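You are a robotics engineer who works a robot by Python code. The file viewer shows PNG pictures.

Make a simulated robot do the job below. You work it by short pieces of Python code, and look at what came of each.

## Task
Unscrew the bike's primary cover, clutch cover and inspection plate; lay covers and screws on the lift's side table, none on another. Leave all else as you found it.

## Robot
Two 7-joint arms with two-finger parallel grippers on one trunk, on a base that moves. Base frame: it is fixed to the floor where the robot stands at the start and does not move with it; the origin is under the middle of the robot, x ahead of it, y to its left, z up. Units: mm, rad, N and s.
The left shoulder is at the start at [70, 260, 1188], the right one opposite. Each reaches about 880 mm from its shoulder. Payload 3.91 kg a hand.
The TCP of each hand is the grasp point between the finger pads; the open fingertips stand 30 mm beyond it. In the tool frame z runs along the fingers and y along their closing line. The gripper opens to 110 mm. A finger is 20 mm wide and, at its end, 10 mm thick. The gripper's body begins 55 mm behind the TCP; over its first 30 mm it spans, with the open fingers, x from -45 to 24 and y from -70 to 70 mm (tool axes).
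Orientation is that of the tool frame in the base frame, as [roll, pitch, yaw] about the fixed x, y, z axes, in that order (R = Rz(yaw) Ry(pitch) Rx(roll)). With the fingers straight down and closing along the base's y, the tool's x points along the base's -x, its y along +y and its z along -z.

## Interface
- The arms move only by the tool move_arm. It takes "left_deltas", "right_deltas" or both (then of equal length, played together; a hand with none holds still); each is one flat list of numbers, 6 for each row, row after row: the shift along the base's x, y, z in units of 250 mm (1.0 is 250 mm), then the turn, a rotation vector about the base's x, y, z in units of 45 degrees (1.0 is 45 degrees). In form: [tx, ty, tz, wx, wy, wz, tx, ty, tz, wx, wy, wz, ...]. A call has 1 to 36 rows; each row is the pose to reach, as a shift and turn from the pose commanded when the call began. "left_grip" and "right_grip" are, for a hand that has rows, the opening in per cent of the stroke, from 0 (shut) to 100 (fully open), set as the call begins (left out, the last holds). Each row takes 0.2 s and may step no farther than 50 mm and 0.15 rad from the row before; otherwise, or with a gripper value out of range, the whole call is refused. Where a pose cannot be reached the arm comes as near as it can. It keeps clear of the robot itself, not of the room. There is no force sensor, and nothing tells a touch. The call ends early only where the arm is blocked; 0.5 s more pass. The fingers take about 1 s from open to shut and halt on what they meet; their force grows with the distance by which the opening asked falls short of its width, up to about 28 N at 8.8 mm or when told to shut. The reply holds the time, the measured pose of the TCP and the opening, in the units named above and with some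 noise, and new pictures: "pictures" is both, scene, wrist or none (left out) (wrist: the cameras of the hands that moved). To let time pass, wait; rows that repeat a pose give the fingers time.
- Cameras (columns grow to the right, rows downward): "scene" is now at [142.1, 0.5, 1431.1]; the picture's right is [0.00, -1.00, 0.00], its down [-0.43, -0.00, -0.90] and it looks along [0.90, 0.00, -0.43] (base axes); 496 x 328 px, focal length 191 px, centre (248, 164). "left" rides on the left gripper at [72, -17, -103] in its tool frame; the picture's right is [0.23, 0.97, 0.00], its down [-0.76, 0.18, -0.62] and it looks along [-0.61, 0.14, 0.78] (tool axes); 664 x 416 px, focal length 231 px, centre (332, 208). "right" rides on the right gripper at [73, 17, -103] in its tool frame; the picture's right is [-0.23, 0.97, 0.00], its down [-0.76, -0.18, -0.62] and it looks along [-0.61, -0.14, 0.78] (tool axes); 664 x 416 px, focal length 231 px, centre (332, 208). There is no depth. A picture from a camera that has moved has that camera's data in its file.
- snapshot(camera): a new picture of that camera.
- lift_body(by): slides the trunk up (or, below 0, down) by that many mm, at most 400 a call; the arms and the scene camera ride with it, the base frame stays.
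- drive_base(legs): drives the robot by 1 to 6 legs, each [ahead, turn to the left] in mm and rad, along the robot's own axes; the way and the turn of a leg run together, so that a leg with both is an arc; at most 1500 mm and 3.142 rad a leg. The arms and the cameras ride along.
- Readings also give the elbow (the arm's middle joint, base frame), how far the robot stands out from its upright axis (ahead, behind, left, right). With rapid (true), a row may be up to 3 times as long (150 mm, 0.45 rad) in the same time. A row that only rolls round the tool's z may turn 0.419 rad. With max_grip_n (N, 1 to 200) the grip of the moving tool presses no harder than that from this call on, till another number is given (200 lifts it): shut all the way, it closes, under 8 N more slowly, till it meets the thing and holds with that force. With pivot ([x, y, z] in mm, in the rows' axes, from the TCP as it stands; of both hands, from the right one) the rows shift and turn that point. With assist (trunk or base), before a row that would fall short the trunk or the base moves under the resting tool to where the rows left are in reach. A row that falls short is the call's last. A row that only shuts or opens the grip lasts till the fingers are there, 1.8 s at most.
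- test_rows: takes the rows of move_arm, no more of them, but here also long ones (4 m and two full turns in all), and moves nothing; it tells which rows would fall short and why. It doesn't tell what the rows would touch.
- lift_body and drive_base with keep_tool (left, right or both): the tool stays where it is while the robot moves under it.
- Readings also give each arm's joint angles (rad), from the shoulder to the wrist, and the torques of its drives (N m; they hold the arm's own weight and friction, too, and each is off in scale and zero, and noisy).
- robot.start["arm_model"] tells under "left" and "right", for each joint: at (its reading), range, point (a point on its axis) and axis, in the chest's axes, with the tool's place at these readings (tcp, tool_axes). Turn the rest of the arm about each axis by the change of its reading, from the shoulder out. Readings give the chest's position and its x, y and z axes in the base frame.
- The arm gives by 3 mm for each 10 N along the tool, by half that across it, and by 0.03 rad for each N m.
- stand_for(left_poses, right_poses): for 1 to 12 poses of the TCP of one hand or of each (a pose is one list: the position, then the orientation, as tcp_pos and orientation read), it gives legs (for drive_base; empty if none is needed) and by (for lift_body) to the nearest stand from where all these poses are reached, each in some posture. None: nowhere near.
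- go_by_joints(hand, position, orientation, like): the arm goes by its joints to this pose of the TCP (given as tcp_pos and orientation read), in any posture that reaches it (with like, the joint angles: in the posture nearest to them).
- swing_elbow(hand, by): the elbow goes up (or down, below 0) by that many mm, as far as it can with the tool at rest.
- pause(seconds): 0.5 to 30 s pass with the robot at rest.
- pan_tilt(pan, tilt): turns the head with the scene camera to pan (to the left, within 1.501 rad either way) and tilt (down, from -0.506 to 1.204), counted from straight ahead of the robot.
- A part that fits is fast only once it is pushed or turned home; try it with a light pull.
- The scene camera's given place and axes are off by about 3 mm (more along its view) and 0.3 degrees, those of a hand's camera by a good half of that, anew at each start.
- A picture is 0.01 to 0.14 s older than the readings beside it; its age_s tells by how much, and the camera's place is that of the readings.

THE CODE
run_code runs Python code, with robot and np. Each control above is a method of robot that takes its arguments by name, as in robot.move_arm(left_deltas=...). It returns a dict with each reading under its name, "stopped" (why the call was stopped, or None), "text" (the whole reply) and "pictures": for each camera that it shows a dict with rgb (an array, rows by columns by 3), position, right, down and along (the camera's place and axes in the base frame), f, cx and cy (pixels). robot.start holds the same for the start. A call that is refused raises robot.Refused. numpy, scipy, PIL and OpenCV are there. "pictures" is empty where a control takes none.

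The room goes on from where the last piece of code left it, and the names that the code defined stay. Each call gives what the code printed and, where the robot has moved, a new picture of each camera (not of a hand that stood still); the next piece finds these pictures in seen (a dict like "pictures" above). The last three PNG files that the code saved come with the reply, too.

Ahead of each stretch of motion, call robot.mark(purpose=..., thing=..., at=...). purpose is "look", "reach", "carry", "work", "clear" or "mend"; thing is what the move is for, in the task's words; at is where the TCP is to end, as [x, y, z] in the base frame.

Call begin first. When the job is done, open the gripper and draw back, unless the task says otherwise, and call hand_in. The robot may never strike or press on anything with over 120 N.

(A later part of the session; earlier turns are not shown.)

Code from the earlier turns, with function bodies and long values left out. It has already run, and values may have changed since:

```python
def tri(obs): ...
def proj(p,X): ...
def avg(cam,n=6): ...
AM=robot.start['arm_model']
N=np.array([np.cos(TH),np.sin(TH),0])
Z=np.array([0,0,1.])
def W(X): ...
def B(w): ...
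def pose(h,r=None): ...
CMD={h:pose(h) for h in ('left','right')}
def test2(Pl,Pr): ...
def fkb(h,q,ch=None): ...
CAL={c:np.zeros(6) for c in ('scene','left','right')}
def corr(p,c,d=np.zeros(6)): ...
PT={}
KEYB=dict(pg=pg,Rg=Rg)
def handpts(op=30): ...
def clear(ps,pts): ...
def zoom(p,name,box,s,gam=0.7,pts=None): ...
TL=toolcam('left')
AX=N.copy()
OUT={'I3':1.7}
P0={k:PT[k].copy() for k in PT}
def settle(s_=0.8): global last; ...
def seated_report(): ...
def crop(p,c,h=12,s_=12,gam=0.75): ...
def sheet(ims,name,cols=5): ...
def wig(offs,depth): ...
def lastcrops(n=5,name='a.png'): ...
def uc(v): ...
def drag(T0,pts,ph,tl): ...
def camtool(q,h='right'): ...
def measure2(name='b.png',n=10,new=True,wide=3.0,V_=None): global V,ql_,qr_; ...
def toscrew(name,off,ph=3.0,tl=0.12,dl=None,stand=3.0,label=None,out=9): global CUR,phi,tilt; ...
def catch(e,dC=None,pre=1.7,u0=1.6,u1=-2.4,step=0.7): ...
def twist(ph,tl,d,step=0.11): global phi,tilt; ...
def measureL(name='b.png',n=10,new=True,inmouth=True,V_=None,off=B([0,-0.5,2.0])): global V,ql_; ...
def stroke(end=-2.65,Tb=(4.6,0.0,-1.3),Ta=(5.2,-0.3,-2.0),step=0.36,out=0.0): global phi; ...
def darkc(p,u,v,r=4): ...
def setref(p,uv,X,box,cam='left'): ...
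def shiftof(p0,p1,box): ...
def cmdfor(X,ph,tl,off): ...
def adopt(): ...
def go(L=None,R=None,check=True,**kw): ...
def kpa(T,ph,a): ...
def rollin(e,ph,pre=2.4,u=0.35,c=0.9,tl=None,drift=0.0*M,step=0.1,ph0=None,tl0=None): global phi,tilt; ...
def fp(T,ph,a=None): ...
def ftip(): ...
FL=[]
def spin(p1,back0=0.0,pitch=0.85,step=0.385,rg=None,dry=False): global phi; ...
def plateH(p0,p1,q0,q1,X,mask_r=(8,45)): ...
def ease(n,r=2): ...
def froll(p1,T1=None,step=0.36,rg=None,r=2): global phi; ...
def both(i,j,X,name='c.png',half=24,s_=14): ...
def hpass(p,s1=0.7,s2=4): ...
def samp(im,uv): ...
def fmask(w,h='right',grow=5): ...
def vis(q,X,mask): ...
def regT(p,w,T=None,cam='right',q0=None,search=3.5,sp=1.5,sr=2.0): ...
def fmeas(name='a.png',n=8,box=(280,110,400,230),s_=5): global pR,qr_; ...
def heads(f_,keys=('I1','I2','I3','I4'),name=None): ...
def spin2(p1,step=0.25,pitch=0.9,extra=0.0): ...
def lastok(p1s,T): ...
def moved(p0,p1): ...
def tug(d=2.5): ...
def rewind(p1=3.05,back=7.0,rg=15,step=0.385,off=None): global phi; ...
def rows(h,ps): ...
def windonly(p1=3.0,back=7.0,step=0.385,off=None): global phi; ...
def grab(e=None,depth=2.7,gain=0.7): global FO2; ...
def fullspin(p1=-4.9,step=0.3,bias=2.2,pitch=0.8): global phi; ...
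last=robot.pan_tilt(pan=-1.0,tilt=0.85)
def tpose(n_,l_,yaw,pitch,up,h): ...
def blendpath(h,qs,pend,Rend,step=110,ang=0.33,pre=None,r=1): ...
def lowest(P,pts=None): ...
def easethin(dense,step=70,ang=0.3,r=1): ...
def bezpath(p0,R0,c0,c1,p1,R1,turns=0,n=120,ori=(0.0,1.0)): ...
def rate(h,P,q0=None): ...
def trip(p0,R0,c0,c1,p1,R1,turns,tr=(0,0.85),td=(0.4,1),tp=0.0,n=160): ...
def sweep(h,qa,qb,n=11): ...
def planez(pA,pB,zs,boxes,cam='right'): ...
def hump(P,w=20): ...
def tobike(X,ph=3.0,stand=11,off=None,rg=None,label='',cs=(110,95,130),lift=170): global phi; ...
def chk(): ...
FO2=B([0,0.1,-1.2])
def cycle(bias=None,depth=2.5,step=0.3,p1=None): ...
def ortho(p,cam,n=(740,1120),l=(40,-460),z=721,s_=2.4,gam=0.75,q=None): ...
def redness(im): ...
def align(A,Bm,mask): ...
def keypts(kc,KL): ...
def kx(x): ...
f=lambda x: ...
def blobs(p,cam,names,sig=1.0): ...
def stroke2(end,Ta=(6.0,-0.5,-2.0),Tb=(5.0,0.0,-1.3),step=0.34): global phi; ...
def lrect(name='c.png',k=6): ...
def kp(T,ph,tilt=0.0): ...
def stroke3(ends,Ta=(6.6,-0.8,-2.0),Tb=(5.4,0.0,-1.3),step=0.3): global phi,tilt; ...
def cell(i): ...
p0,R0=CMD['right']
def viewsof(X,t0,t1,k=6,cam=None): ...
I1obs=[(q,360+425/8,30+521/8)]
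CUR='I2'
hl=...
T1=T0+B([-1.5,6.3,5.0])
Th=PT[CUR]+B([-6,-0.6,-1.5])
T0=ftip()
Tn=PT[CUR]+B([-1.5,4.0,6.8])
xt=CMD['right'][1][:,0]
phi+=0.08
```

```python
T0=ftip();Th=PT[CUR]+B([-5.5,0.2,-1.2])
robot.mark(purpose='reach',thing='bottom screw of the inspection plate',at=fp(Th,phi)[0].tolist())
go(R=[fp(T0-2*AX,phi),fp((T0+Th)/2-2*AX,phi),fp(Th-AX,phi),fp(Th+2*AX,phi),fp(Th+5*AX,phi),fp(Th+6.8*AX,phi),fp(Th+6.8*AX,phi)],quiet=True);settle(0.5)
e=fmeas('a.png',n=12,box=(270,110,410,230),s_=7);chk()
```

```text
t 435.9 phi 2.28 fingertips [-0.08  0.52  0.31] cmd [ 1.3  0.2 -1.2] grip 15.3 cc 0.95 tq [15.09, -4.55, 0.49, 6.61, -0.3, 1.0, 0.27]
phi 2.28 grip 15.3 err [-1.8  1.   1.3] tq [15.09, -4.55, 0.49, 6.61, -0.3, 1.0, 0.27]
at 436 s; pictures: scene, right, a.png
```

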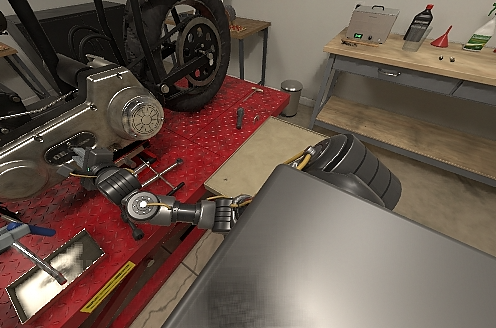

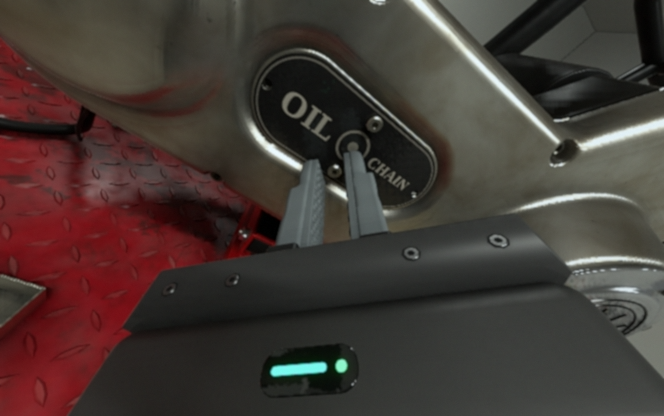

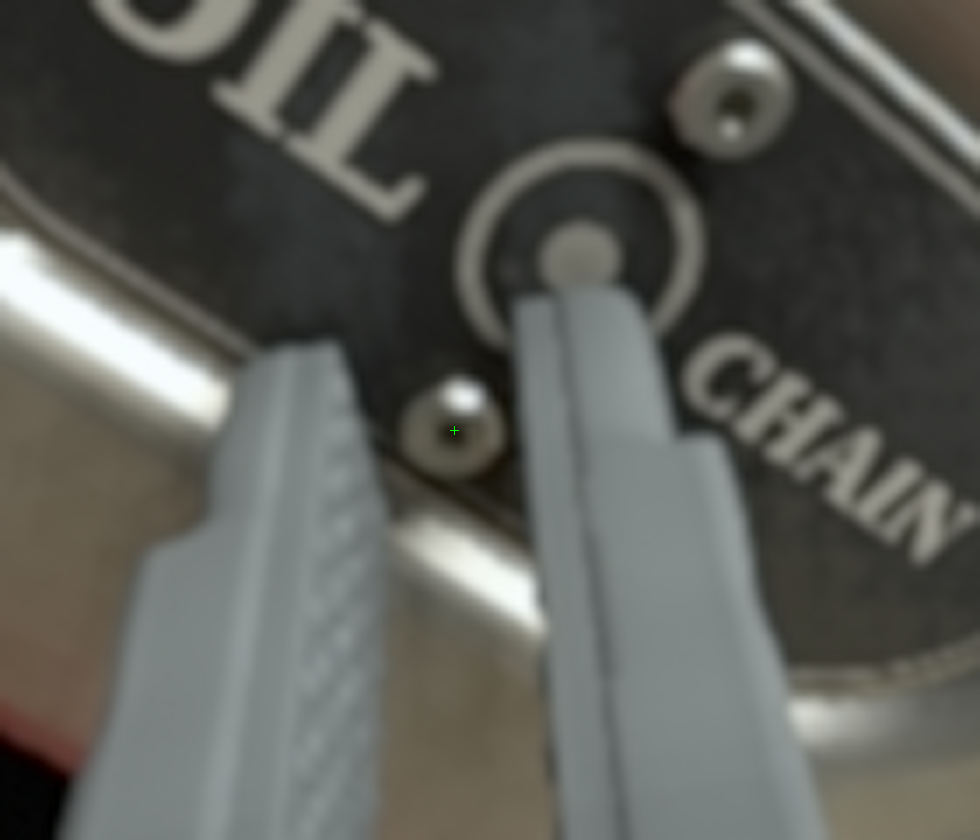

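```python
robot.mark(purpose='work',thing='bottom screw of the inspection plate',at=CMD['right'][0].tolist())
go(R=[fp(ftip()-1.0*AX,phi)],rg=0,quiet=True);go(R=[fp(ftip()-0.9*AX,phi)],quiet=True);chk()
assert 6.8<last['right_gripper_width']<9
PEND=lastok(np.arange(-4.9,-2.5,0.1),ftip())+0.2;print(PEND)
for p1 in (1.85,1.0,-0.3,-1.8,-3.2,PEND):
    p0_=phi;spin2(p1,step=0.2 if p1>0 else 0.25,pitch=0.8)
    d=0.8*(p0_-p1)/6.283;PT[CUR]=PT[CUR]-d*N;OUT[CUR]+=d
    if not chk(): break
print(OUT)
```

```text
phi 2.28 grip 7.4 err [-0.   0.8  1.2] tq [13.79, -3.81, 0.66, 6.18, 0.27, 0.82, 0.3]
-4.7
phi 1.85 grip 7.4 err [-0.4  0.8  0.9] tq [15.69, -3.07, 1.96, 6.51, 0.35, 1.1, 0.27]
phi 1.00 grip 7.4 err [-1.   1.1 -1.3] tq [16.26, -4.04, 3.21, 6.14, 0.34, 1.35, 0.31]
phi -0.30 grip 7.4 err [-1.   1.3 -0.9] tq [15.97, -1.17, 4.63, 3.77, 1.01, 0.78, 0.29]
phi -1.80 grip 7.4 err [ 0.5  0.5 -1.6] tq [18.59, -1.23, 5.84, 1.18, 2.21, 0.85, 0.24]
phi -3.20 grip 7.4 err [0.3 0.2 0.4] tq [18.13, -0.86, 5.31, -0.28, 1.87, 0.6, 0.28]
phi -4.70 grip 7.4 err [ 0.   0.2 -0.7] tq [19.46, -0.41, 4.15, -2.65, 2.17, -0.39, 0.26]
{'I3': 4.6617778131465855, 'I2': np.float64(1.5342431959255134), 'I4': 0.7, 'I1': np.float64(4.299801050453605)}
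at 447 s; pictures: scene, right
```

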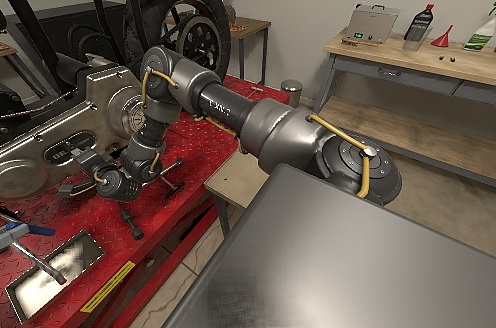

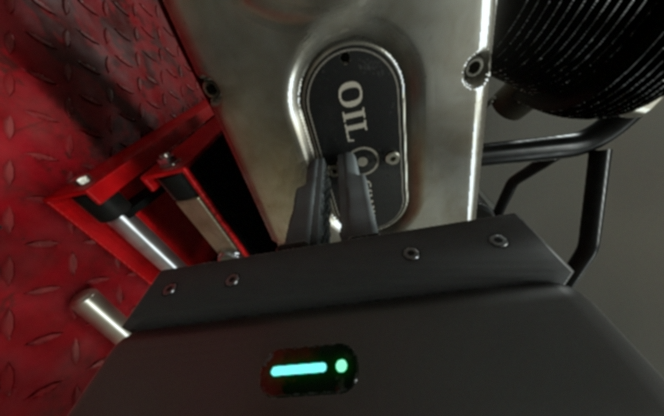

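```python
def rewind(p1=3.05,back=7.0,rg=15,step=0.385,off=None):
    """let go, back off, wind the wrist; ends hovering before the head"""
    global phi
    T0=ftip();Tg=PT[CUR]+(FO2 if off is None else off)
    go(R=[fp(T0,phi)],rg=rg,quiet=True)
    n=int(np.ceil(abs(p1-phi)/step))+1
    P=[fp(Tg-back*0.6*AX,phi),fp(Tg-back*AX,phi)]+[fp(Tg-back*AX,phi+(p1-phi)*t) for t in ease(n,1)]+[fp(Tg-(back-2)*AX,p1)]
    go(R=P,rapid=True,quiet=True);phi=p1
def cyc(depth,bias,step=0.31,p1=None):
    rewind(2.95);e=fmeas(None,n=6);h=heads(FL[-1],(CUR,));print(' head',h)
    if CUR in h and h[CUR][0]<-0.5: return 'head lower than expected'
    w=grab(e,depth)
    if not 6.5<w<9.5: print('bad grip',w);return 'bad'
    fullspin(PEND if p1 is None else p1,bias=bias,step=step);en=(pose('right')[0]-CMD['right'][0])@N;w=last['right_gripper_width'];print(' spun: grip',w,'errN %.1f'%en,'out %.1f'%OUT[CUR])
    if not chk(): return 'slipped'
r_=cyc(0.3,0.3);print(r_)
if not r_: r_=cyc(1.0,0.3);print(r_)
```

```text
t 453.5 phi 2.95 fingertips [-4.54 -0.57  0.22] cmd [-5.   0.1 -1.2] grip 16.8 cc 0.97 tq [14.3, -3.72, 1.37, 6.02, 0.35, 0.91, 0.24]
 head {'I2': (0.99, -0.04)}
 spun: grip 7.6 errN 0.9 out 2.5
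phi -4.70 grip 7.6 err [ 0.9 -0.2 -0.1] tq [20.07, -1.12, 3.75, -3.32, 2.05, -0.57, 0.29]
None
t 466.7 phi 2.95 fingertips [-3.96 -0.8   0.05] cmd [-5.   0.1 -1.2] grip 16.6 cc 0.97 tq [13.86, -4.0, 1.59, 5.6, 0.37, 0.9, 0.22]
 head {'I2': (1.09, -0.25)}
 spun: grip 7.4 errN -0.7 out 3.5
phi -4.70 grip 7.4 err [-0.7  0.6 -0.3] tq [18.9, -2.1, 4.32, -1.99, 2.17, -0.18, 0.25]
None
at 474 s; pictures: scene
```

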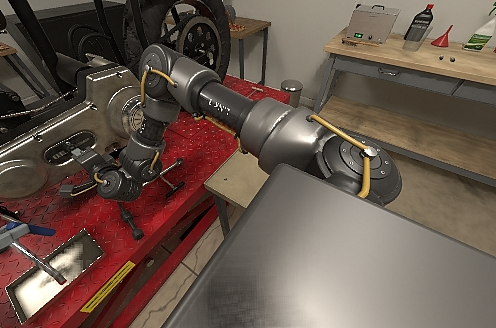

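```python
def tug2(d=4.0):
    p0=avg('right',6);T0=ftip();n0=np.mean([np.array(robot.snapshot(camera='right')['right_tcp_pos'])@N for i in range(6)]) if False else pose('right')[0]@N
    q0=last['right_joint angles']
    go(R=[fp(T0-d*0.5*AX,phi),fp(T0-d*AX,phi),fp(T0-d*AX,phi)],quiet=True);m=moved(p0,avg('right',6))
    dq=(fkb('right',np.array(last['right_joint angles']))[0]-fkb('right',np.array(q0))[0])@N
    print('tug',m,'grip',last['right_gripper_width'],'tcp moved %.1f joints %.1f'%(pose('right')[0]@N-n0,dq),'errN %.1f'%((pose('right')[0]-CMD['right'][0])@N),last['right_joint torques']);return m
m=tug2()
```

```text
tug (array([ 0.06, -0.01]), 1.95, 0.93) grip 0.2 tcp moved -3.9 joints -3.3 errN -0.6 [18.01, -0.54, 3.25, -2.5, 1.51, -0.45, 0.27]
at 475 s; pictures: scene, right
```

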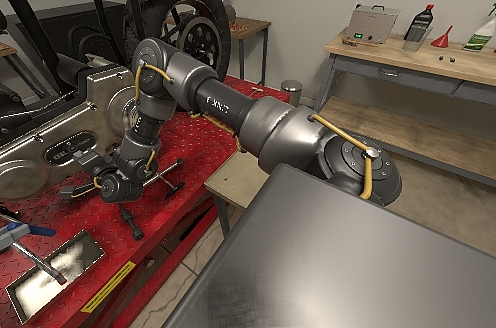

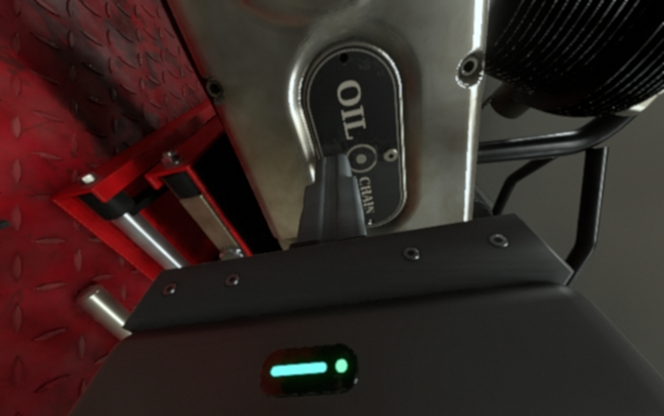

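```python
Tg=PT[CUR]+FO2;n=int(np.ceil(abs(2.95-phi)/0.385))+1
P=[fp(Tg-6*AX,phi),fp(Tg-8*AX,phi)]+[fp(Tg-8*AX,phi+(2.95-phi)*t) for t in ease(n,1)]+[fp(Tg-5*AX,2.95)]
go(R=P,rapid=True,quiet=True,rg=15);phi=2.95
e=fmeas('a.png',n=10,box=(270,110,410,230),s_=7);print(heads(FL[-1],('I2','I4')))
```

```text
t 480.9 phi 2.95 fingertips [-5.02 -0.66 -0.61] cmd [-5.   0.1 -1.2] grip 15.9 cc 0.97 tq [14.16, -2.91, 1.67, 5.79, 0.29, 0.91, 0.22]
{'I2': (2.02, -0.19), 'I4': (1.16, 0.04)}
at 481 s; pictures: scene, right, a.png
```

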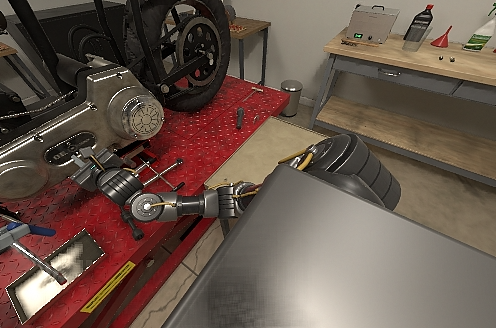

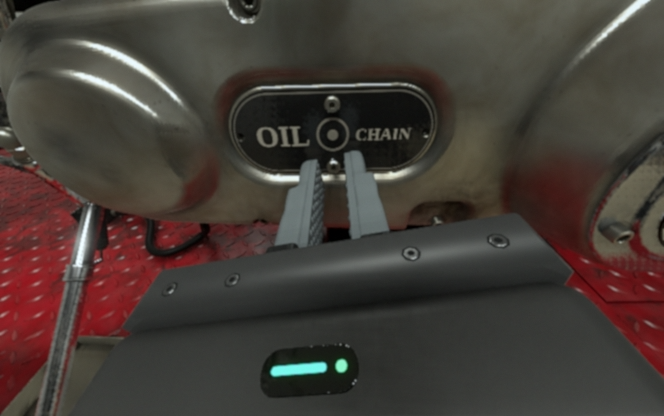

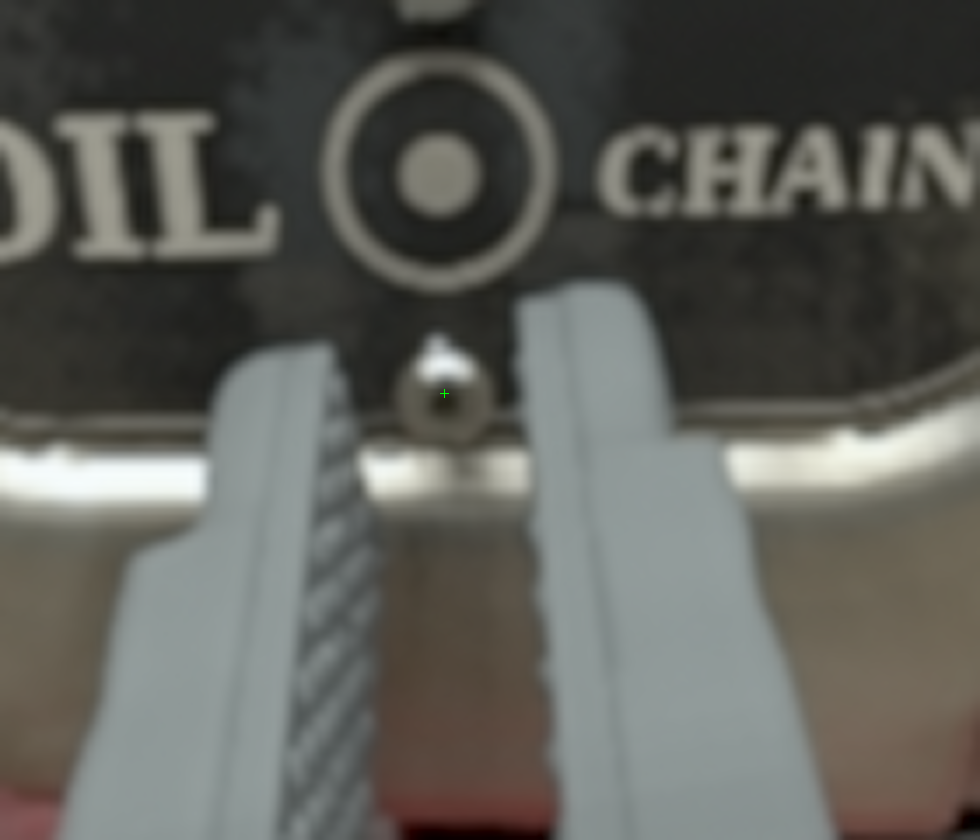

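```python
PT[CUR]=PT[CUR]-1.0*N;OUT[CUR]+=1.0;e=e+1.0*N
w=grab(e,3.2,gain=0.9);print(w)
assert 6.5<w<9.5
fmeas(None,n=6)
fullspin(PEND,bias=2.6,step=0.3,pitch=0.9);chk()
e=fmeas('a.png',n=8,box=(270,110,410,230),s_=7);print(OUT)
```

```text
7.7
t 482.5 phi 2.95 fingertips [ 3.74 -0.02  0.81] cmd [ 3.2  0.7 -0.7] grip 7.7 cc 0.96 tq [14.22, -4.45, 0.93, 5.99, -0.31, 0.8, 0.26]
phi -4.70 grip 7.7 err [-0.2 -0.3 -0.5] tq [18.87, -1.3, 3.76, -2.13, 1.56, -0.51, 0.29]
t 488.4 phi -4.70 fingertips [0.57 0.54 0.67] cmd [ 0.6  0.7 -0.7] grip 7.7 cc 0.97 tq [18.87, -1.3, 3.76, -2.13, 1.56, -0.51, 0.29]
{'I3': 4.6617778131465855, 'I2': np.float64(5.578171255769537), 'I4': 0.7, 'I1': np.float64(4.299801050453605)}
at 488 s; pictures: scene, right, a.png
```

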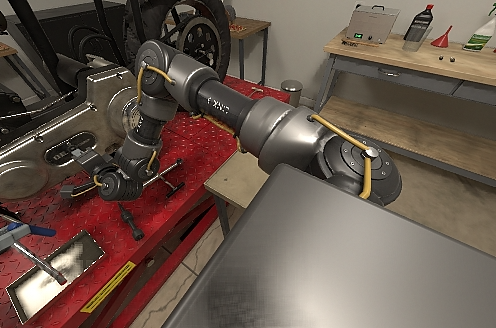

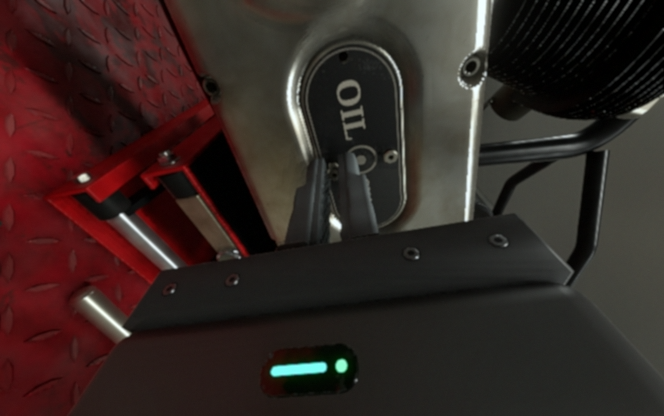

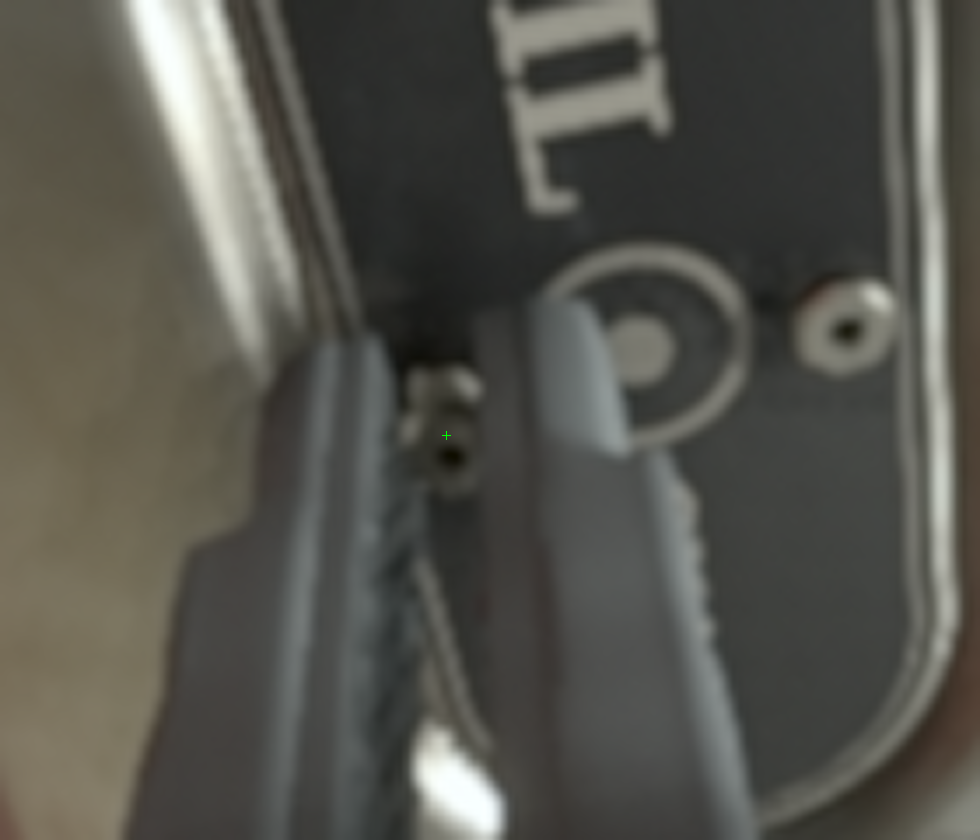

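```python
idx=[i for i in range(1,60) if "KEYB" in cell(i)];print(idx)
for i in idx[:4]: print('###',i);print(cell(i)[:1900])
pL=avg('left',16);zoom(pL,'a.png',(300,55,500,225),6,gam=0.6,pts=[proj(TL,x) for x in keypts(KEYB['kc'],KEYB['KL'])])
```

```text
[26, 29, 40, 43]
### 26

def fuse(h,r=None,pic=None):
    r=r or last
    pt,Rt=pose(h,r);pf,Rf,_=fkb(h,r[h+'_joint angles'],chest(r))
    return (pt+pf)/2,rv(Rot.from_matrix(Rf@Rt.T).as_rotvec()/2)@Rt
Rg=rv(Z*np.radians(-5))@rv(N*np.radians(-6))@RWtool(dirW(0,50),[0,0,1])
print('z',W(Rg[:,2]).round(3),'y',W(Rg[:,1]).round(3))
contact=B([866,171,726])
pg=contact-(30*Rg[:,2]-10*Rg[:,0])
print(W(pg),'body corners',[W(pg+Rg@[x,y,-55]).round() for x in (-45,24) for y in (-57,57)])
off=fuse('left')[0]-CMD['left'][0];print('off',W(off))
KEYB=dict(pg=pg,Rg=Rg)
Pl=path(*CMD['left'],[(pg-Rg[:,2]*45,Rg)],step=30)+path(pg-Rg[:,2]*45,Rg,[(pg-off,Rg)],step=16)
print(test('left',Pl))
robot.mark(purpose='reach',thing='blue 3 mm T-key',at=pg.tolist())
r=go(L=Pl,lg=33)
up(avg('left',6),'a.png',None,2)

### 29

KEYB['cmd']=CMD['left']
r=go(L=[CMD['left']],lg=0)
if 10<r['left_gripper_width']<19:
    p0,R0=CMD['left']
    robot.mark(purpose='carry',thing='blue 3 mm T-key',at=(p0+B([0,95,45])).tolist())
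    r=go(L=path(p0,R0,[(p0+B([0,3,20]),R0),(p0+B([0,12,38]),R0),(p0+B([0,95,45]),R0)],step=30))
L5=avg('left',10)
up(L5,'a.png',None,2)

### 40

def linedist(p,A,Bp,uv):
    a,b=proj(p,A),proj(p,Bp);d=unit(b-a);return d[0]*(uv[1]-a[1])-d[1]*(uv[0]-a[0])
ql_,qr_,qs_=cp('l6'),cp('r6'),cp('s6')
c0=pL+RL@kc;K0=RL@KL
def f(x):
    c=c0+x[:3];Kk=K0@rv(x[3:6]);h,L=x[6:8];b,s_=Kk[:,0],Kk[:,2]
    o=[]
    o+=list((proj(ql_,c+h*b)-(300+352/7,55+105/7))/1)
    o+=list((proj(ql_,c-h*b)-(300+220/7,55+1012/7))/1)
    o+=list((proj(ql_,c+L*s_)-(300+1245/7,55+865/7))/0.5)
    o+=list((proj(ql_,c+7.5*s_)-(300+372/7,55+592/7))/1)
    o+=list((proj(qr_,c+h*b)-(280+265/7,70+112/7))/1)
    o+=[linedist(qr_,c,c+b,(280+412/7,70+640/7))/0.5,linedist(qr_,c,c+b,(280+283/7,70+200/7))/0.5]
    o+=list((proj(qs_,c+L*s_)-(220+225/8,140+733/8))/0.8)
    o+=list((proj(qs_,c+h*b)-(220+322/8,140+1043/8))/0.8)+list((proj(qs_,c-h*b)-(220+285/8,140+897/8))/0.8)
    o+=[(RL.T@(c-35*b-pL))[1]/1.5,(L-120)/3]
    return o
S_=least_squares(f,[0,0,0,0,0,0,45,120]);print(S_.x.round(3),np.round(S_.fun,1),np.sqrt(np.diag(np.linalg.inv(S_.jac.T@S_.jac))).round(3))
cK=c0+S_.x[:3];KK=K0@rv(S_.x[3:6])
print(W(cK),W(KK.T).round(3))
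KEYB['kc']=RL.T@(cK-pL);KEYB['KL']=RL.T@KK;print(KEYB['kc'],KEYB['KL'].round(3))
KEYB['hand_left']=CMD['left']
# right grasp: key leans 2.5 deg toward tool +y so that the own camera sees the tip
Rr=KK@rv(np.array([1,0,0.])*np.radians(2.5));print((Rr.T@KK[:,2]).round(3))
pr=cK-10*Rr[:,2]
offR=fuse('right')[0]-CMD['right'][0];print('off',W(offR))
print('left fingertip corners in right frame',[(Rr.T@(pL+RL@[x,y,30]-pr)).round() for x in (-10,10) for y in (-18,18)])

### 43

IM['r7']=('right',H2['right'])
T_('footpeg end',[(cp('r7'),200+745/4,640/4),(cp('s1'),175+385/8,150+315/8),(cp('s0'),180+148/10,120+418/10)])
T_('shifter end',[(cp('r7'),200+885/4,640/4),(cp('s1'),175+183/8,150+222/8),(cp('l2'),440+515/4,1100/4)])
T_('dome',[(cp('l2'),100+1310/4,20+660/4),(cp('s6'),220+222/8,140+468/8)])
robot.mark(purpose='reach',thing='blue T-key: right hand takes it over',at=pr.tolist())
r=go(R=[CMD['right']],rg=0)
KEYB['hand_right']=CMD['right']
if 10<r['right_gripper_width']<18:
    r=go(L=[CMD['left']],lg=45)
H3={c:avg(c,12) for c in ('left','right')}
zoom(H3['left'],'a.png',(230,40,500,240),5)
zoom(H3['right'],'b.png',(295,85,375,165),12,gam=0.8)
at 488 s; pictures: a.png
```

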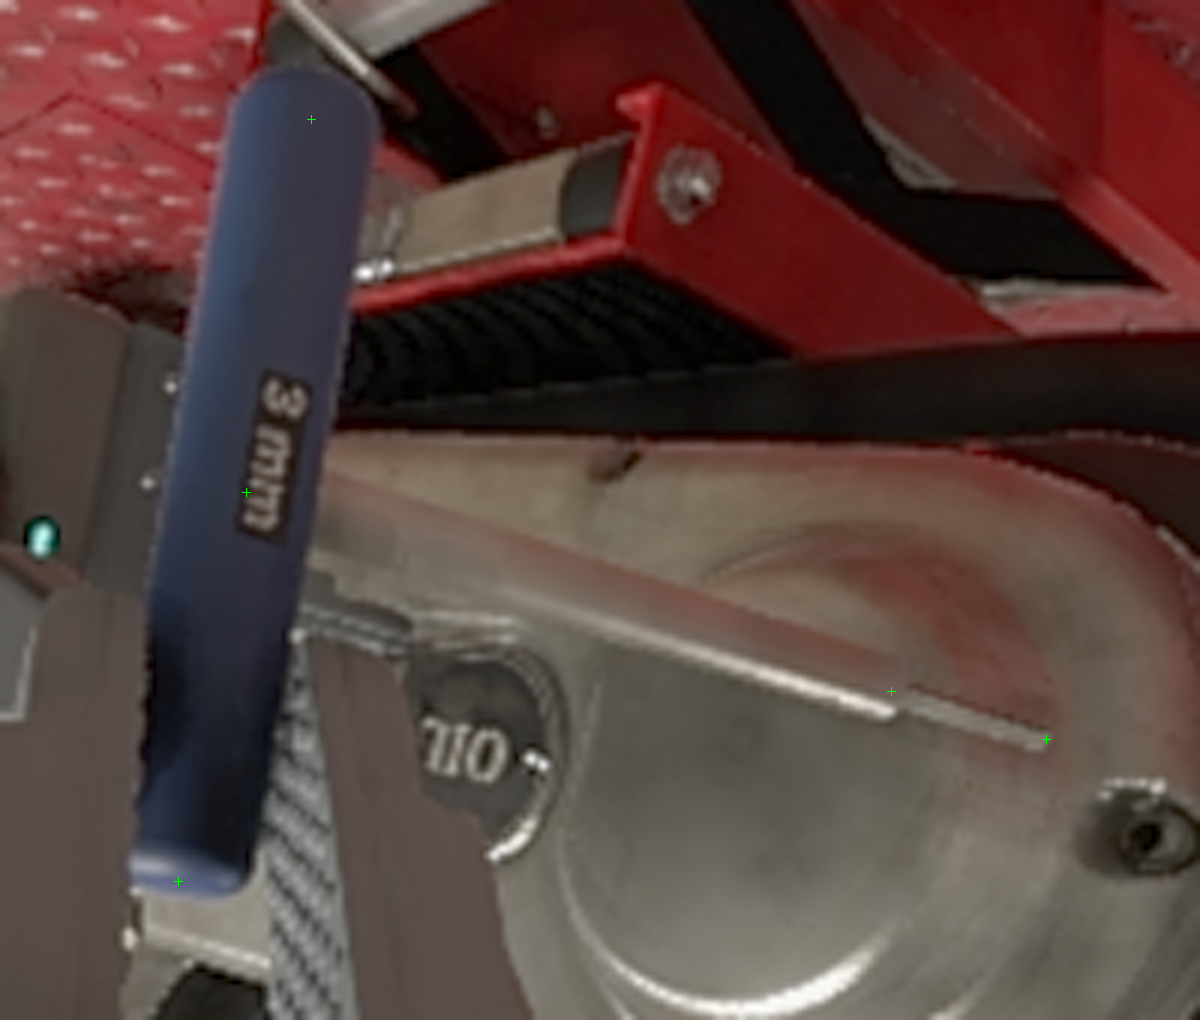

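```python
I1obs.append((corr(pL,CAL['left']),300+546/6,55+122/6))
X,res=tri(I1obs);print(W(X).round(1),res)
def totable(sl,out=26,hs=(70,),opts=((35,55),(20,55),(45,55),(35,45),(20,45),(50,45)),hend=16):
    p0,R0=CMD['right'];P0_=[(p0-d*AX,R0) for d in (3,8,16,out)];p0=P0_[-1][0];best=None
    for yaw,pitch in opts:
        p1,R1=tpose(*sl,yaw,pitch,1,hs[0])
        for turns in (0,1,-1):
            D,roll=trip(p0,R0,p0-110*AX,p1+B([20,40,90]),p1,R1,turns,tr=(0,1),td=(0,0.9))
            if abs(roll)>5.5: continue
            D+=[(p1-(hs[0]-hend)*t*Z,R1) for t in np.linspace(0,1,20)[1:]]
            P=P0_+easethin(D,step=60,ang=0.3,r=2)
            if len(P)>36 or 'every row' not in robot.test_rows(right_deltas=rows('right',P))['text']: continue
            a=rate('right',P)
            if best is None or a['travel']<best[0]: best=(a['travel'],P,a,yaw,pitch,roll)
    print(best[2:],'hump',min(hump(best[1])[:-4]));return best[1]
PR=totable((690,-500))
pk,Rk=KEYB['cmd'];pa=pk+B([0,95,45]);p0,R0=CMD['left']
hl=np.vstack([handpts(16),KEYB['kc']+np.outer(np.linspace(0,121,8),KEYB['KL'][:,2]),KEYB['kc']+np.outer([-44,-22,22,44],KEYB['KL'][:,0])])
for turns in (0,1,-1):
    D,roll=trip(p0,R0,p0+B([-70,90,0]),pa+B([-40,0,130]),pa,Rk,turns,tr=(0,0.9),td=(0,0.9))
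    if abs(roll)>5: continue
    PL=easethin(D,step=45,ang=0.25)
    print(round(roll,2),rate('left',PL),robot.test_rows(left_deltas=rows('left',PL))['text'][:150],clear(PL,hl),[W(p+hl@R.T)[:,2].min().round() for p,R in PL],[W(p+hl@R.T)[:,0].max().round() for p,R in PL])
```

```text
[1134.2 -317.4  744.1] [array([-0.1,  0.1]), array([ 0.1, -0.1])]
Traceback (most recent call last):
  File "code256", line 16, in <module>
    PR=totable((690,-500))
  File "code256", line 15, in totable
    print(best[2:],'hump',min(hump(best[1])[:-4]));return best[1]
          ~~~~^^^^
TypeError: 'NoneType' object is not subscriptable
at 488 s; pictures: scene
```

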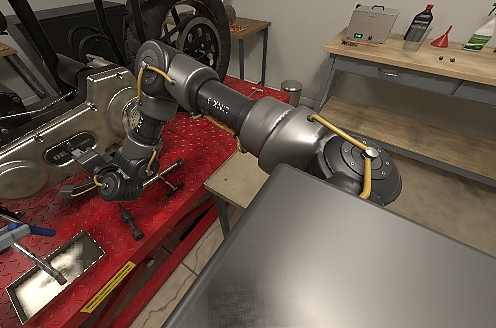

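```python
print(last['right_joint angles']);print(np.array(AM['right']['range']).T)
p0,R0=CMD['right'];P0_=[(p0-d*AX,R0) for d in (3,8,16,26)];p0=P0_[-1][0]
print(robot.test_rows(right_deltas=rows('right',P0_))['text'][:200])
for yaw,pitch in ((35,55),(20,55),(0,55),(50,45)):
    p1,R1=tpose(690,-500,yaw,pitch,1,70)
    for turns in (0,1):
        D,roll=trip(p0,R0,p0-110*AX,p1+B([20,40,90]),p1,R1,turns,tr=(0,1),td=(0,0.9))
        P=P0_+easethin(D,step=60,ang=0.3,r=2)+[(p1-27*Z,R1),(p1-54*Z,R1)]
        if len(P)<=36: print(yaw,pitch,round(roll,2),rate('right',P),robot.test_rows(right_deltas=rows('right',P))['text'][:170])
```

```text
[1.742, 0.178, -2.562, 1.682, 0.349, -1.438, -2.529]
[[-1.152 -0.401 -2.566  0.035 -1.466 -2.007 -3.002]
 [ 2.967  2.566  2.566  2.513  1.466  2.007  3.002]]
every row is in reach
35 55 1.23 {'n': 17, 'err': np.float64(81.9), 'marg': np.float64(0.0), 'travel': np.float64(4.3), 'maxstep': np.float64(1.1), 'q': array([ 1.38,  0.71, -2.57,  2.23, -1.47, -1.59,  0.12])} right hand would fall short: row 8, 9, 10, 11, 12, 13, 14, 15, 16, 17 (row 8: joint 3, 5 at its end (1 is at the shoulder); short by 9.0 mm and 0.035 rad; another posture
35 55 7.52 {'n': 34, 'err': np.float64(66.5), 'marg': np.float64(0.0), 'travel': np.float64(15.4), 'maxstep': np.float64(1.83), 'q': array([ 0.16,  0.16,  1.04,  1.58, -1.47, -0.95,  3.  ])} right hand would fall short: row 15, 16, 17, 18, 19, 20, 21, 22, 23, 24, 25, 27, 28, 29, 30, 31, 32, 33, 34 (row 15: joint 3, 5 at its end (1 is at the shoulder); short b
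20 55 1.38 {'n': 17, 'err': np.float64(67.5), 'marg': np.float64(0.0), 'travel': np.float64(4.3), 'maxstep': np.float64(0.94), 'q': array([ 1.37,  0.71, -2.57,  2.2 , -1.47, -1.58,  0.33])} right hand would fall short: row 9, 10, 11, 12, 13, 14, 15, 16, 17 (row 9: joint 3, 5 at its end (1 is at the shoulder); short by 35.0 mm and 0.14 rad; another posture of
20 55 7.66 {'n': 34, 'err': np.float64(51.3), 'marg': np.float64(0.0), 'travel': np.float64(16.8), 'maxstep': np.float64(1.63), 'q': array([ 0.58, -0.19,  1.36,  1.88,  0.01, -1.88,  1.49])} right hand would fall short: row 16, 17, 18, 19, 20, 21, 22, 23, 24, 26, 27, 28, 29, 30, 31, 32, 33, 34 (row 16: joint 3, 5 at its end (1 is at the shoulder); short by 12
0 55 1.56 {'n': 17, 'err': np.float64(0.3), 'marg': np.float64(0.0), 'travel': np.float64(3.5), 'maxstep': np.float64(0.4), 'q': array([ 1.58,  1.29, -2.57,  1.99,  0.  , -0.58, -1.33])} right hand would fall short: row 9, 10, 11, 12, 13, 14, 15, 16, 17 (row 9: the arm can't take that pose from this posture; short by 5.0 mm and 0.017 rad; another posture 
0 55 7.84 {'n': 35, 'err': np.float64(34.0), 'marg': np.float64(0.0), 'travel': np.float64(13.6), 'maxstep': np.float64(2.24), 'q': array([ 0.71, -0.29,  1.68,  1.97, -0.65, -1.69,  2.12])} every row is in reach
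50 45 1.18 {'n': 17, 'err': np.float64(97.9), 'marg': np.float64(0.0), 'travel': np.float64(4.2), 'maxstep': np.float64(0.91), 'q': array([ 1.29,  0.73, -2.57,  2.19, -1.47, -1.83,  0.06])} right hand would fall short: row 8, 9, 10, 11, 12, 13, 14, 15, 16, 17 (row 8: joint 3, 5 at its end (1 is at the shoulder); short by 26.0 mm and 0.105 rad; another postur
50 45 7.46 {'n': 34, 'err': np.float64(48.8), 'marg': np.float64(0.0), 'travel': np.float64(15.2), 'maxstep': np.float64(1.53), 'q': array([ 0.15,  0.81,  0.29,  0.99, -1.47,  0.05,  3.  ])} right hand would fall short: row 14, 15, 16, 17, 18, 19, 20, 21, 22, 23, 24, 25, 26, 27, 28, 29, 30, 31, 32, 33, 34 (row 14: joint 3, 5 at its end (1 is at the shoulder);
at 488 s; pictures: scene
```

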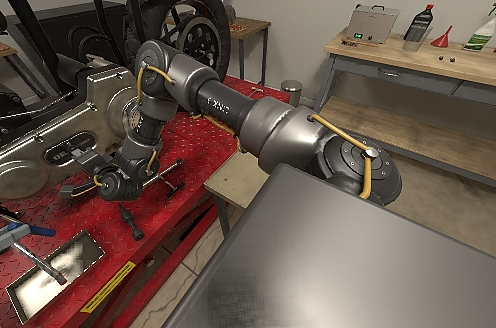

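```python
import time,itertools
def tok(h,P):
    return len(P)<=36 and 'would fall' not in robot.test_rows(**{h+'_deltas':rows(h,P)})['text']
def plan_table(sl,out=26,h0=70,hend=16,yaws=(-60,-40,-20,0,20,35),pitches=(55,42),ups=(1,),nbest=5,maxroll=8.5):
    p0,R0=CMD['right'];P0_=[(p0-d*AX,R0) for d in (3,8,16,out)];p0=P0_[-1][0];res=[]
    for yaw,pitch,up,turns,(tr,td) in itertools.product(yaws,pitches,ups,(0,1),(((0,1),(0,0.9)),((0,0.7),(0.3,1)),((0.3,1),(0,0.7)))):
        p1,R1=tpose(*sl,yaw,pitch,up,h0)
        D,roll=trip(p0,R0,p0-110*AX,p1+B([20,40,90]),p1,R1,turns,tr=tr,td=td,n=80)
        if abs(roll)>maxroll: continue
        D+=[(p1-(h0-hend)*t*Z,R1) for t in np.linspace(0,1,12)[1:]]
        P=P0_+easethin(D,step=60,ang=0.33,r=2)
        if not tok('right',P): continue
        a=rate('right',P);res.append((a['travel']+2*a['maxstep']+0.05*a['err'],P,a,yaw,pitch,up,round(roll,1),tr,td))
    res.sort(key=lambda t:t[0])
    for r_ in res[:nbest]: print(r_[2:],'hump',min(hump(r_[1])[:-4]))
    return res
t0=time.time();RES=plan_table((690,-500),nbest=12);print(time.time()-t0)
```

```text
({'n': 16, 'err': np.float64(0.0), 'marg': np.float64(0.0), 'travel': np.float64(3.6), 'maxstep': np.float64(0.42), 'q': array([ 1.61,  1.34, -2.57,  1.88, -0.01, -0.24, -1.65])}, 20, 55, 1, np.float64(1.4), (0.3, 1), (0, 0.7)) hump 71
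({'n': 16, 'err': np.float64(0.1), 'marg': np.float64(0.0), 'travel': np.float64(4.4), 'maxstep': np.float64(0.53), 'q': array([ 0.35,  1.06, -1.31,  2.03,  0.95, -1.36, -2.05])}, -40, 42, 1, np.float64(1.8), (0.3, 1), (0, 0.7)) hump 71
({'n': 15, 'err': np.float64(0.1), 'marg': np.float64(0.0), 'travel': np.float64(4.0), 'maxstep': np.float64(0.77), 'q': array([ 0.33,  1.05, -1.28,  2.02,  0.98, -1.36, -2.09])}, -40, 42, 1, np.float64(1.8), (0, 1), (0, 0.9)) hump 72
({'n': 15, 'err': np.float64(0.0), 'marg': np.float64(0.0), 'travel': np.float64(5.5), 'maxstep': np.float64(0.67), 'q': array([-0.09,  0.4 , -0.06,  2.02,  0.75, -1.47, -3.  ])}, -40, 55, 1, np.float64(1.9), (0, 1), (0, 0.9)) hump 70
({'n': 32, 'err': np.float64(0.0), 'marg': np.float64(0.0), 'travel': np.float64(8.9), 'maxstep': np.float64(0.42), 'q': array([ 0.29, -0.15,  0.65,  1.99,  1.28, -1.47,  1.49])}, -20, 55, 1, np.float64(8.0), (0, 1), (0, 0.9)) hump 69
({'n': 31, 'err': np.float64(34.7), 'marg': np.float64(0.0), 'travel': np.float64(13.9), 'maxstep': np.float64(2.1), 'q': array([ 0.75, -0.27,  1.74,  1.96, -0.78, -1.7 ,  2.18])}, 0, 55, 1, np.float64(7.8), (0, 1), (0, 0.9)) hump 69
50.595237731933594
at 488 s; pictures: scene
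```

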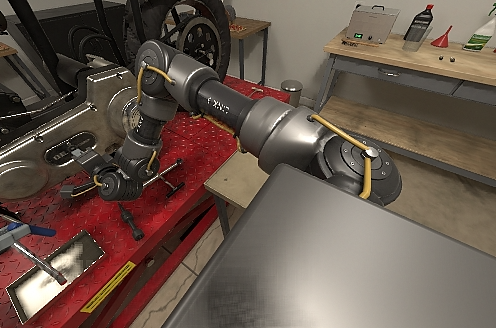

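```python
PR=RES[0][1]
pk,Rk=KEYB['cmd'];pa=pk+B([0,95,45]);p0,R0=CMD['left']
hl=np.vstack([handpts(16),KEYB['kc']+np.outer(np.linspace(0,121,8),KEYB['KL'][:,2]),KEYB['kc']+np.outer([-44,-22,22,44],KEYB['KL'][:,0])])
OPT=[]
for turns in (0,1,-1):
    D,roll=trip(p0,R0,p0+B([-70,90,0]),pa+B([-40,0,130]),pa,Rk,turns,tr=(0,0.9),td=(0,0.9))
    if abs(roll)>5: continue
    PL=easethin(D,step=45,ang=0.25);OPT.append(PL)
    print(round(roll,2),rate('left',PL),robot.test_rows(left_deltas=rows('left',PL))['text'][:150],clear(PL,hl),[W(p+hl@R.T)[:,2].min().round() for p,R in PL],[W(p+hl@R.T)[:,0].max().round() for p,R in PL])
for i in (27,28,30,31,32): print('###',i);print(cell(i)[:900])
```

```text
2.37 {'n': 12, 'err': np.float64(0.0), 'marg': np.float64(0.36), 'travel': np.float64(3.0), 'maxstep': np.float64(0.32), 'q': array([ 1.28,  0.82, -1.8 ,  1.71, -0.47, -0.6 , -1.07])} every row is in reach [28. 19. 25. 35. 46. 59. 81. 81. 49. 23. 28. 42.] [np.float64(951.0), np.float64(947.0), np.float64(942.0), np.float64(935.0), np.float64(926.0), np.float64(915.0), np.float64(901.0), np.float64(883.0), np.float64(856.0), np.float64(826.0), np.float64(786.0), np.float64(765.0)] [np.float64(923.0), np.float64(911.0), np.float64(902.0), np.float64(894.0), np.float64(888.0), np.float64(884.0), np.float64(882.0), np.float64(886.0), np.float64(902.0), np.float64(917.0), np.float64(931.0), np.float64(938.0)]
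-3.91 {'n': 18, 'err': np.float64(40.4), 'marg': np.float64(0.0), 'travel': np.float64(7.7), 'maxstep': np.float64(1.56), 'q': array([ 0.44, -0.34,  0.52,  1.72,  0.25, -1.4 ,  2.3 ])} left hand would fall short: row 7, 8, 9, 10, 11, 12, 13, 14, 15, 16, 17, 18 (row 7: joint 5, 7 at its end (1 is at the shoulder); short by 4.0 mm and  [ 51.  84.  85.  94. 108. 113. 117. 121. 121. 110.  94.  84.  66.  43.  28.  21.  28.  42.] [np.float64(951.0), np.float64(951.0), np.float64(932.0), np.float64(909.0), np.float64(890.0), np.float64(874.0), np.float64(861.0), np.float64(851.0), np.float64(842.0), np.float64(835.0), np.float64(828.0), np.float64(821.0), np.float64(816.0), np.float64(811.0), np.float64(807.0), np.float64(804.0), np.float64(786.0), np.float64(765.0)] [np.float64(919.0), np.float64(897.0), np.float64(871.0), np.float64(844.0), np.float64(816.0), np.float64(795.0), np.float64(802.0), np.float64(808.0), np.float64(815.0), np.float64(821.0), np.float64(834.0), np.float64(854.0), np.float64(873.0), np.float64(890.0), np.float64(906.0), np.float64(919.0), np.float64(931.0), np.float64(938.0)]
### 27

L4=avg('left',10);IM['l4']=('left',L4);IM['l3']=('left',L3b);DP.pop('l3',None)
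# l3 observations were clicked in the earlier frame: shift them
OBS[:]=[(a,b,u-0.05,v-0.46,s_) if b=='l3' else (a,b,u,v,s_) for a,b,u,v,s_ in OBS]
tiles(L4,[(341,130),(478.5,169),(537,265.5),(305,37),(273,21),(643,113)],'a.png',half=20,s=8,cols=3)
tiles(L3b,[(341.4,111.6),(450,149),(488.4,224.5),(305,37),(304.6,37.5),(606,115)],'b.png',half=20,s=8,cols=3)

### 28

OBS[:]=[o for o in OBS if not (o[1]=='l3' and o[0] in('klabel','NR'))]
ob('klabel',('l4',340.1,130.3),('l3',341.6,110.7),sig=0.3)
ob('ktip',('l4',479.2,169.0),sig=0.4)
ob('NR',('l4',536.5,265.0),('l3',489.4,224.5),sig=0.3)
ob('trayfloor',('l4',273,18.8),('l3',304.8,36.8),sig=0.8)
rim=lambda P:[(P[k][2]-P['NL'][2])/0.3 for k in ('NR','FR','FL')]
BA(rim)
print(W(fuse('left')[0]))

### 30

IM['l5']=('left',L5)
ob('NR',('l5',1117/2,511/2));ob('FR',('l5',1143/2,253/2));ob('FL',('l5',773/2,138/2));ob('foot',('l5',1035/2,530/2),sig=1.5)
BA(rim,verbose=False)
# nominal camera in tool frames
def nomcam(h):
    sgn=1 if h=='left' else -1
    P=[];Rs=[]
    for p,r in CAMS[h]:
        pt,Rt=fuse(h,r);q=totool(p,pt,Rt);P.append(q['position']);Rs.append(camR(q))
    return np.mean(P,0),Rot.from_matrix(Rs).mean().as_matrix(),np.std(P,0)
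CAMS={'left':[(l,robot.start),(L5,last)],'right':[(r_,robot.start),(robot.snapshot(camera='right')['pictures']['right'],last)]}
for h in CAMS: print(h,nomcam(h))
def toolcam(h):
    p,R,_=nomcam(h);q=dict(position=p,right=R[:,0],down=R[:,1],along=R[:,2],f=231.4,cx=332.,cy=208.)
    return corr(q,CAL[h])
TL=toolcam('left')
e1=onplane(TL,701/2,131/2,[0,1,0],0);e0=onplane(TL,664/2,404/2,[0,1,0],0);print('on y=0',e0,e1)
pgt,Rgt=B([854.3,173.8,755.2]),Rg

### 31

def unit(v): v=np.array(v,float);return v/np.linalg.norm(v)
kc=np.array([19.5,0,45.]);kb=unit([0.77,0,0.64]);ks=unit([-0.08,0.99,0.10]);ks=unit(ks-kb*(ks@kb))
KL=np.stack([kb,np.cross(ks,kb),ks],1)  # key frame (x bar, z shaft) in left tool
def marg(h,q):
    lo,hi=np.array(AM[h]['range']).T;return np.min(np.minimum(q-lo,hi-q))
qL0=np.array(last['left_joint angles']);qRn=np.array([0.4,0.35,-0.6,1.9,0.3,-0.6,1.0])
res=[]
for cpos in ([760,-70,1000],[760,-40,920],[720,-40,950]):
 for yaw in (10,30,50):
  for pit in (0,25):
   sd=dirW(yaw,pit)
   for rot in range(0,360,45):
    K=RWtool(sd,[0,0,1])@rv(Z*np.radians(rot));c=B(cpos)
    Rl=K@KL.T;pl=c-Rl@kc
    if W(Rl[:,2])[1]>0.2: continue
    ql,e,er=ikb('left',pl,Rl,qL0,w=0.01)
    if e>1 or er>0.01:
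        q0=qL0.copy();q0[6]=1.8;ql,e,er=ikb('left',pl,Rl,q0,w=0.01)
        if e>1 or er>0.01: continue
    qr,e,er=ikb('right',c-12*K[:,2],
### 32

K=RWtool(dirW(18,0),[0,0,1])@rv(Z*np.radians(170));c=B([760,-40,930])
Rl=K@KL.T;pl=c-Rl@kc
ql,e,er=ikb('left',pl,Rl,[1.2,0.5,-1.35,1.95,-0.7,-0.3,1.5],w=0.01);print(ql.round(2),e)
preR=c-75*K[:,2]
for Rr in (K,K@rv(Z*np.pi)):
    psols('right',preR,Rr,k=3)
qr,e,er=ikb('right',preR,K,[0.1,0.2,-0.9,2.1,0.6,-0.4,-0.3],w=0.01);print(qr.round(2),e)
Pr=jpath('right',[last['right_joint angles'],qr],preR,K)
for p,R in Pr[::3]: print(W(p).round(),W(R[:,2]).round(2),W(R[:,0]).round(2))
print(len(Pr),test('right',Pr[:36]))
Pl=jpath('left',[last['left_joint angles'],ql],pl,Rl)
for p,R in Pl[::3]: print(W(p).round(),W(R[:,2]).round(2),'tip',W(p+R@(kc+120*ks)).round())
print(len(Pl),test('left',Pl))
at 488 s; pictures: scene
```

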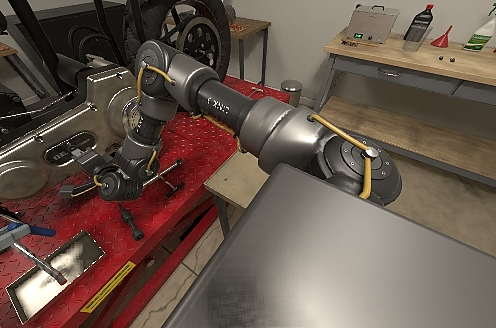

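```python
D,roll=trip(p0,R0,p0+B([-140,60,0]),pa+B([-50,40,120]),pa,Rk,0,tr=(0.05,0.9),td=(0,0.9))
PL=easethin(D,step=40,ang=0.22);print(len(PL),len(PR),clear(PL,hl),rate('left',PL))
txt=test2(PL,PR);print(txt)
assert 'would' not in txt and clear(PL,hl).min()>24
robot.mark(purpose='carry',thing='bottom screw of the inspection plate to the side table; 3 mm key to its tray',at=PR[-1][0].tolist())
go(L=PL,R=PR,rapid=True);settle(0.5)
pA2=avg('right',8);zoom(pA2,'a.png',(200,40,480,240),4,gam=0.8)
pL=avg('left',8);ql=corr(pL,CAL['left']);zoom(pL,'b.png',(150,0,664,300),2.6,pts=[proj(ql,PT[k]) for k in ('NR','FR','FL','NL','ktip','klabel','foot')])
```

```text
14 16 [ 44.  43.  49.  59.  68.  76.  85.  99. 103.  76.  49.  31.  34.  42.] {'n': 14, 'err': np.float64(0.0), 'marg': np.float64(0.25), 'travel': np.float64(3.1), 'maxstep': np.float64(0.29), 'q': array([ 1.23,  0.83, -1.72,  1.71, -0.5 , -0.61, -1.1 ])}
every row is in reach
t=492.5 stopped=None
 left W=[853.4 268.1 801.8] err=[ 0.  -0.5  1.2] rot=[-0.001  0.001  0.003] grip=15.7 q=[ 1.22  0.83 -1.69  1.71 -0.53 -0.62 -1.1 ]
 right W=[ 673.5 -508.7  764. ] err=[-0.3 -2.8  1.4] rot=[-0.006  0.003  0.01 ] grip=7.7 q=[ 1.15  1.43 -1.95  1.88 -0.19 -0.24 -1.73]
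at 493 s; pictures: scene, right, left, a.png, b.png
```

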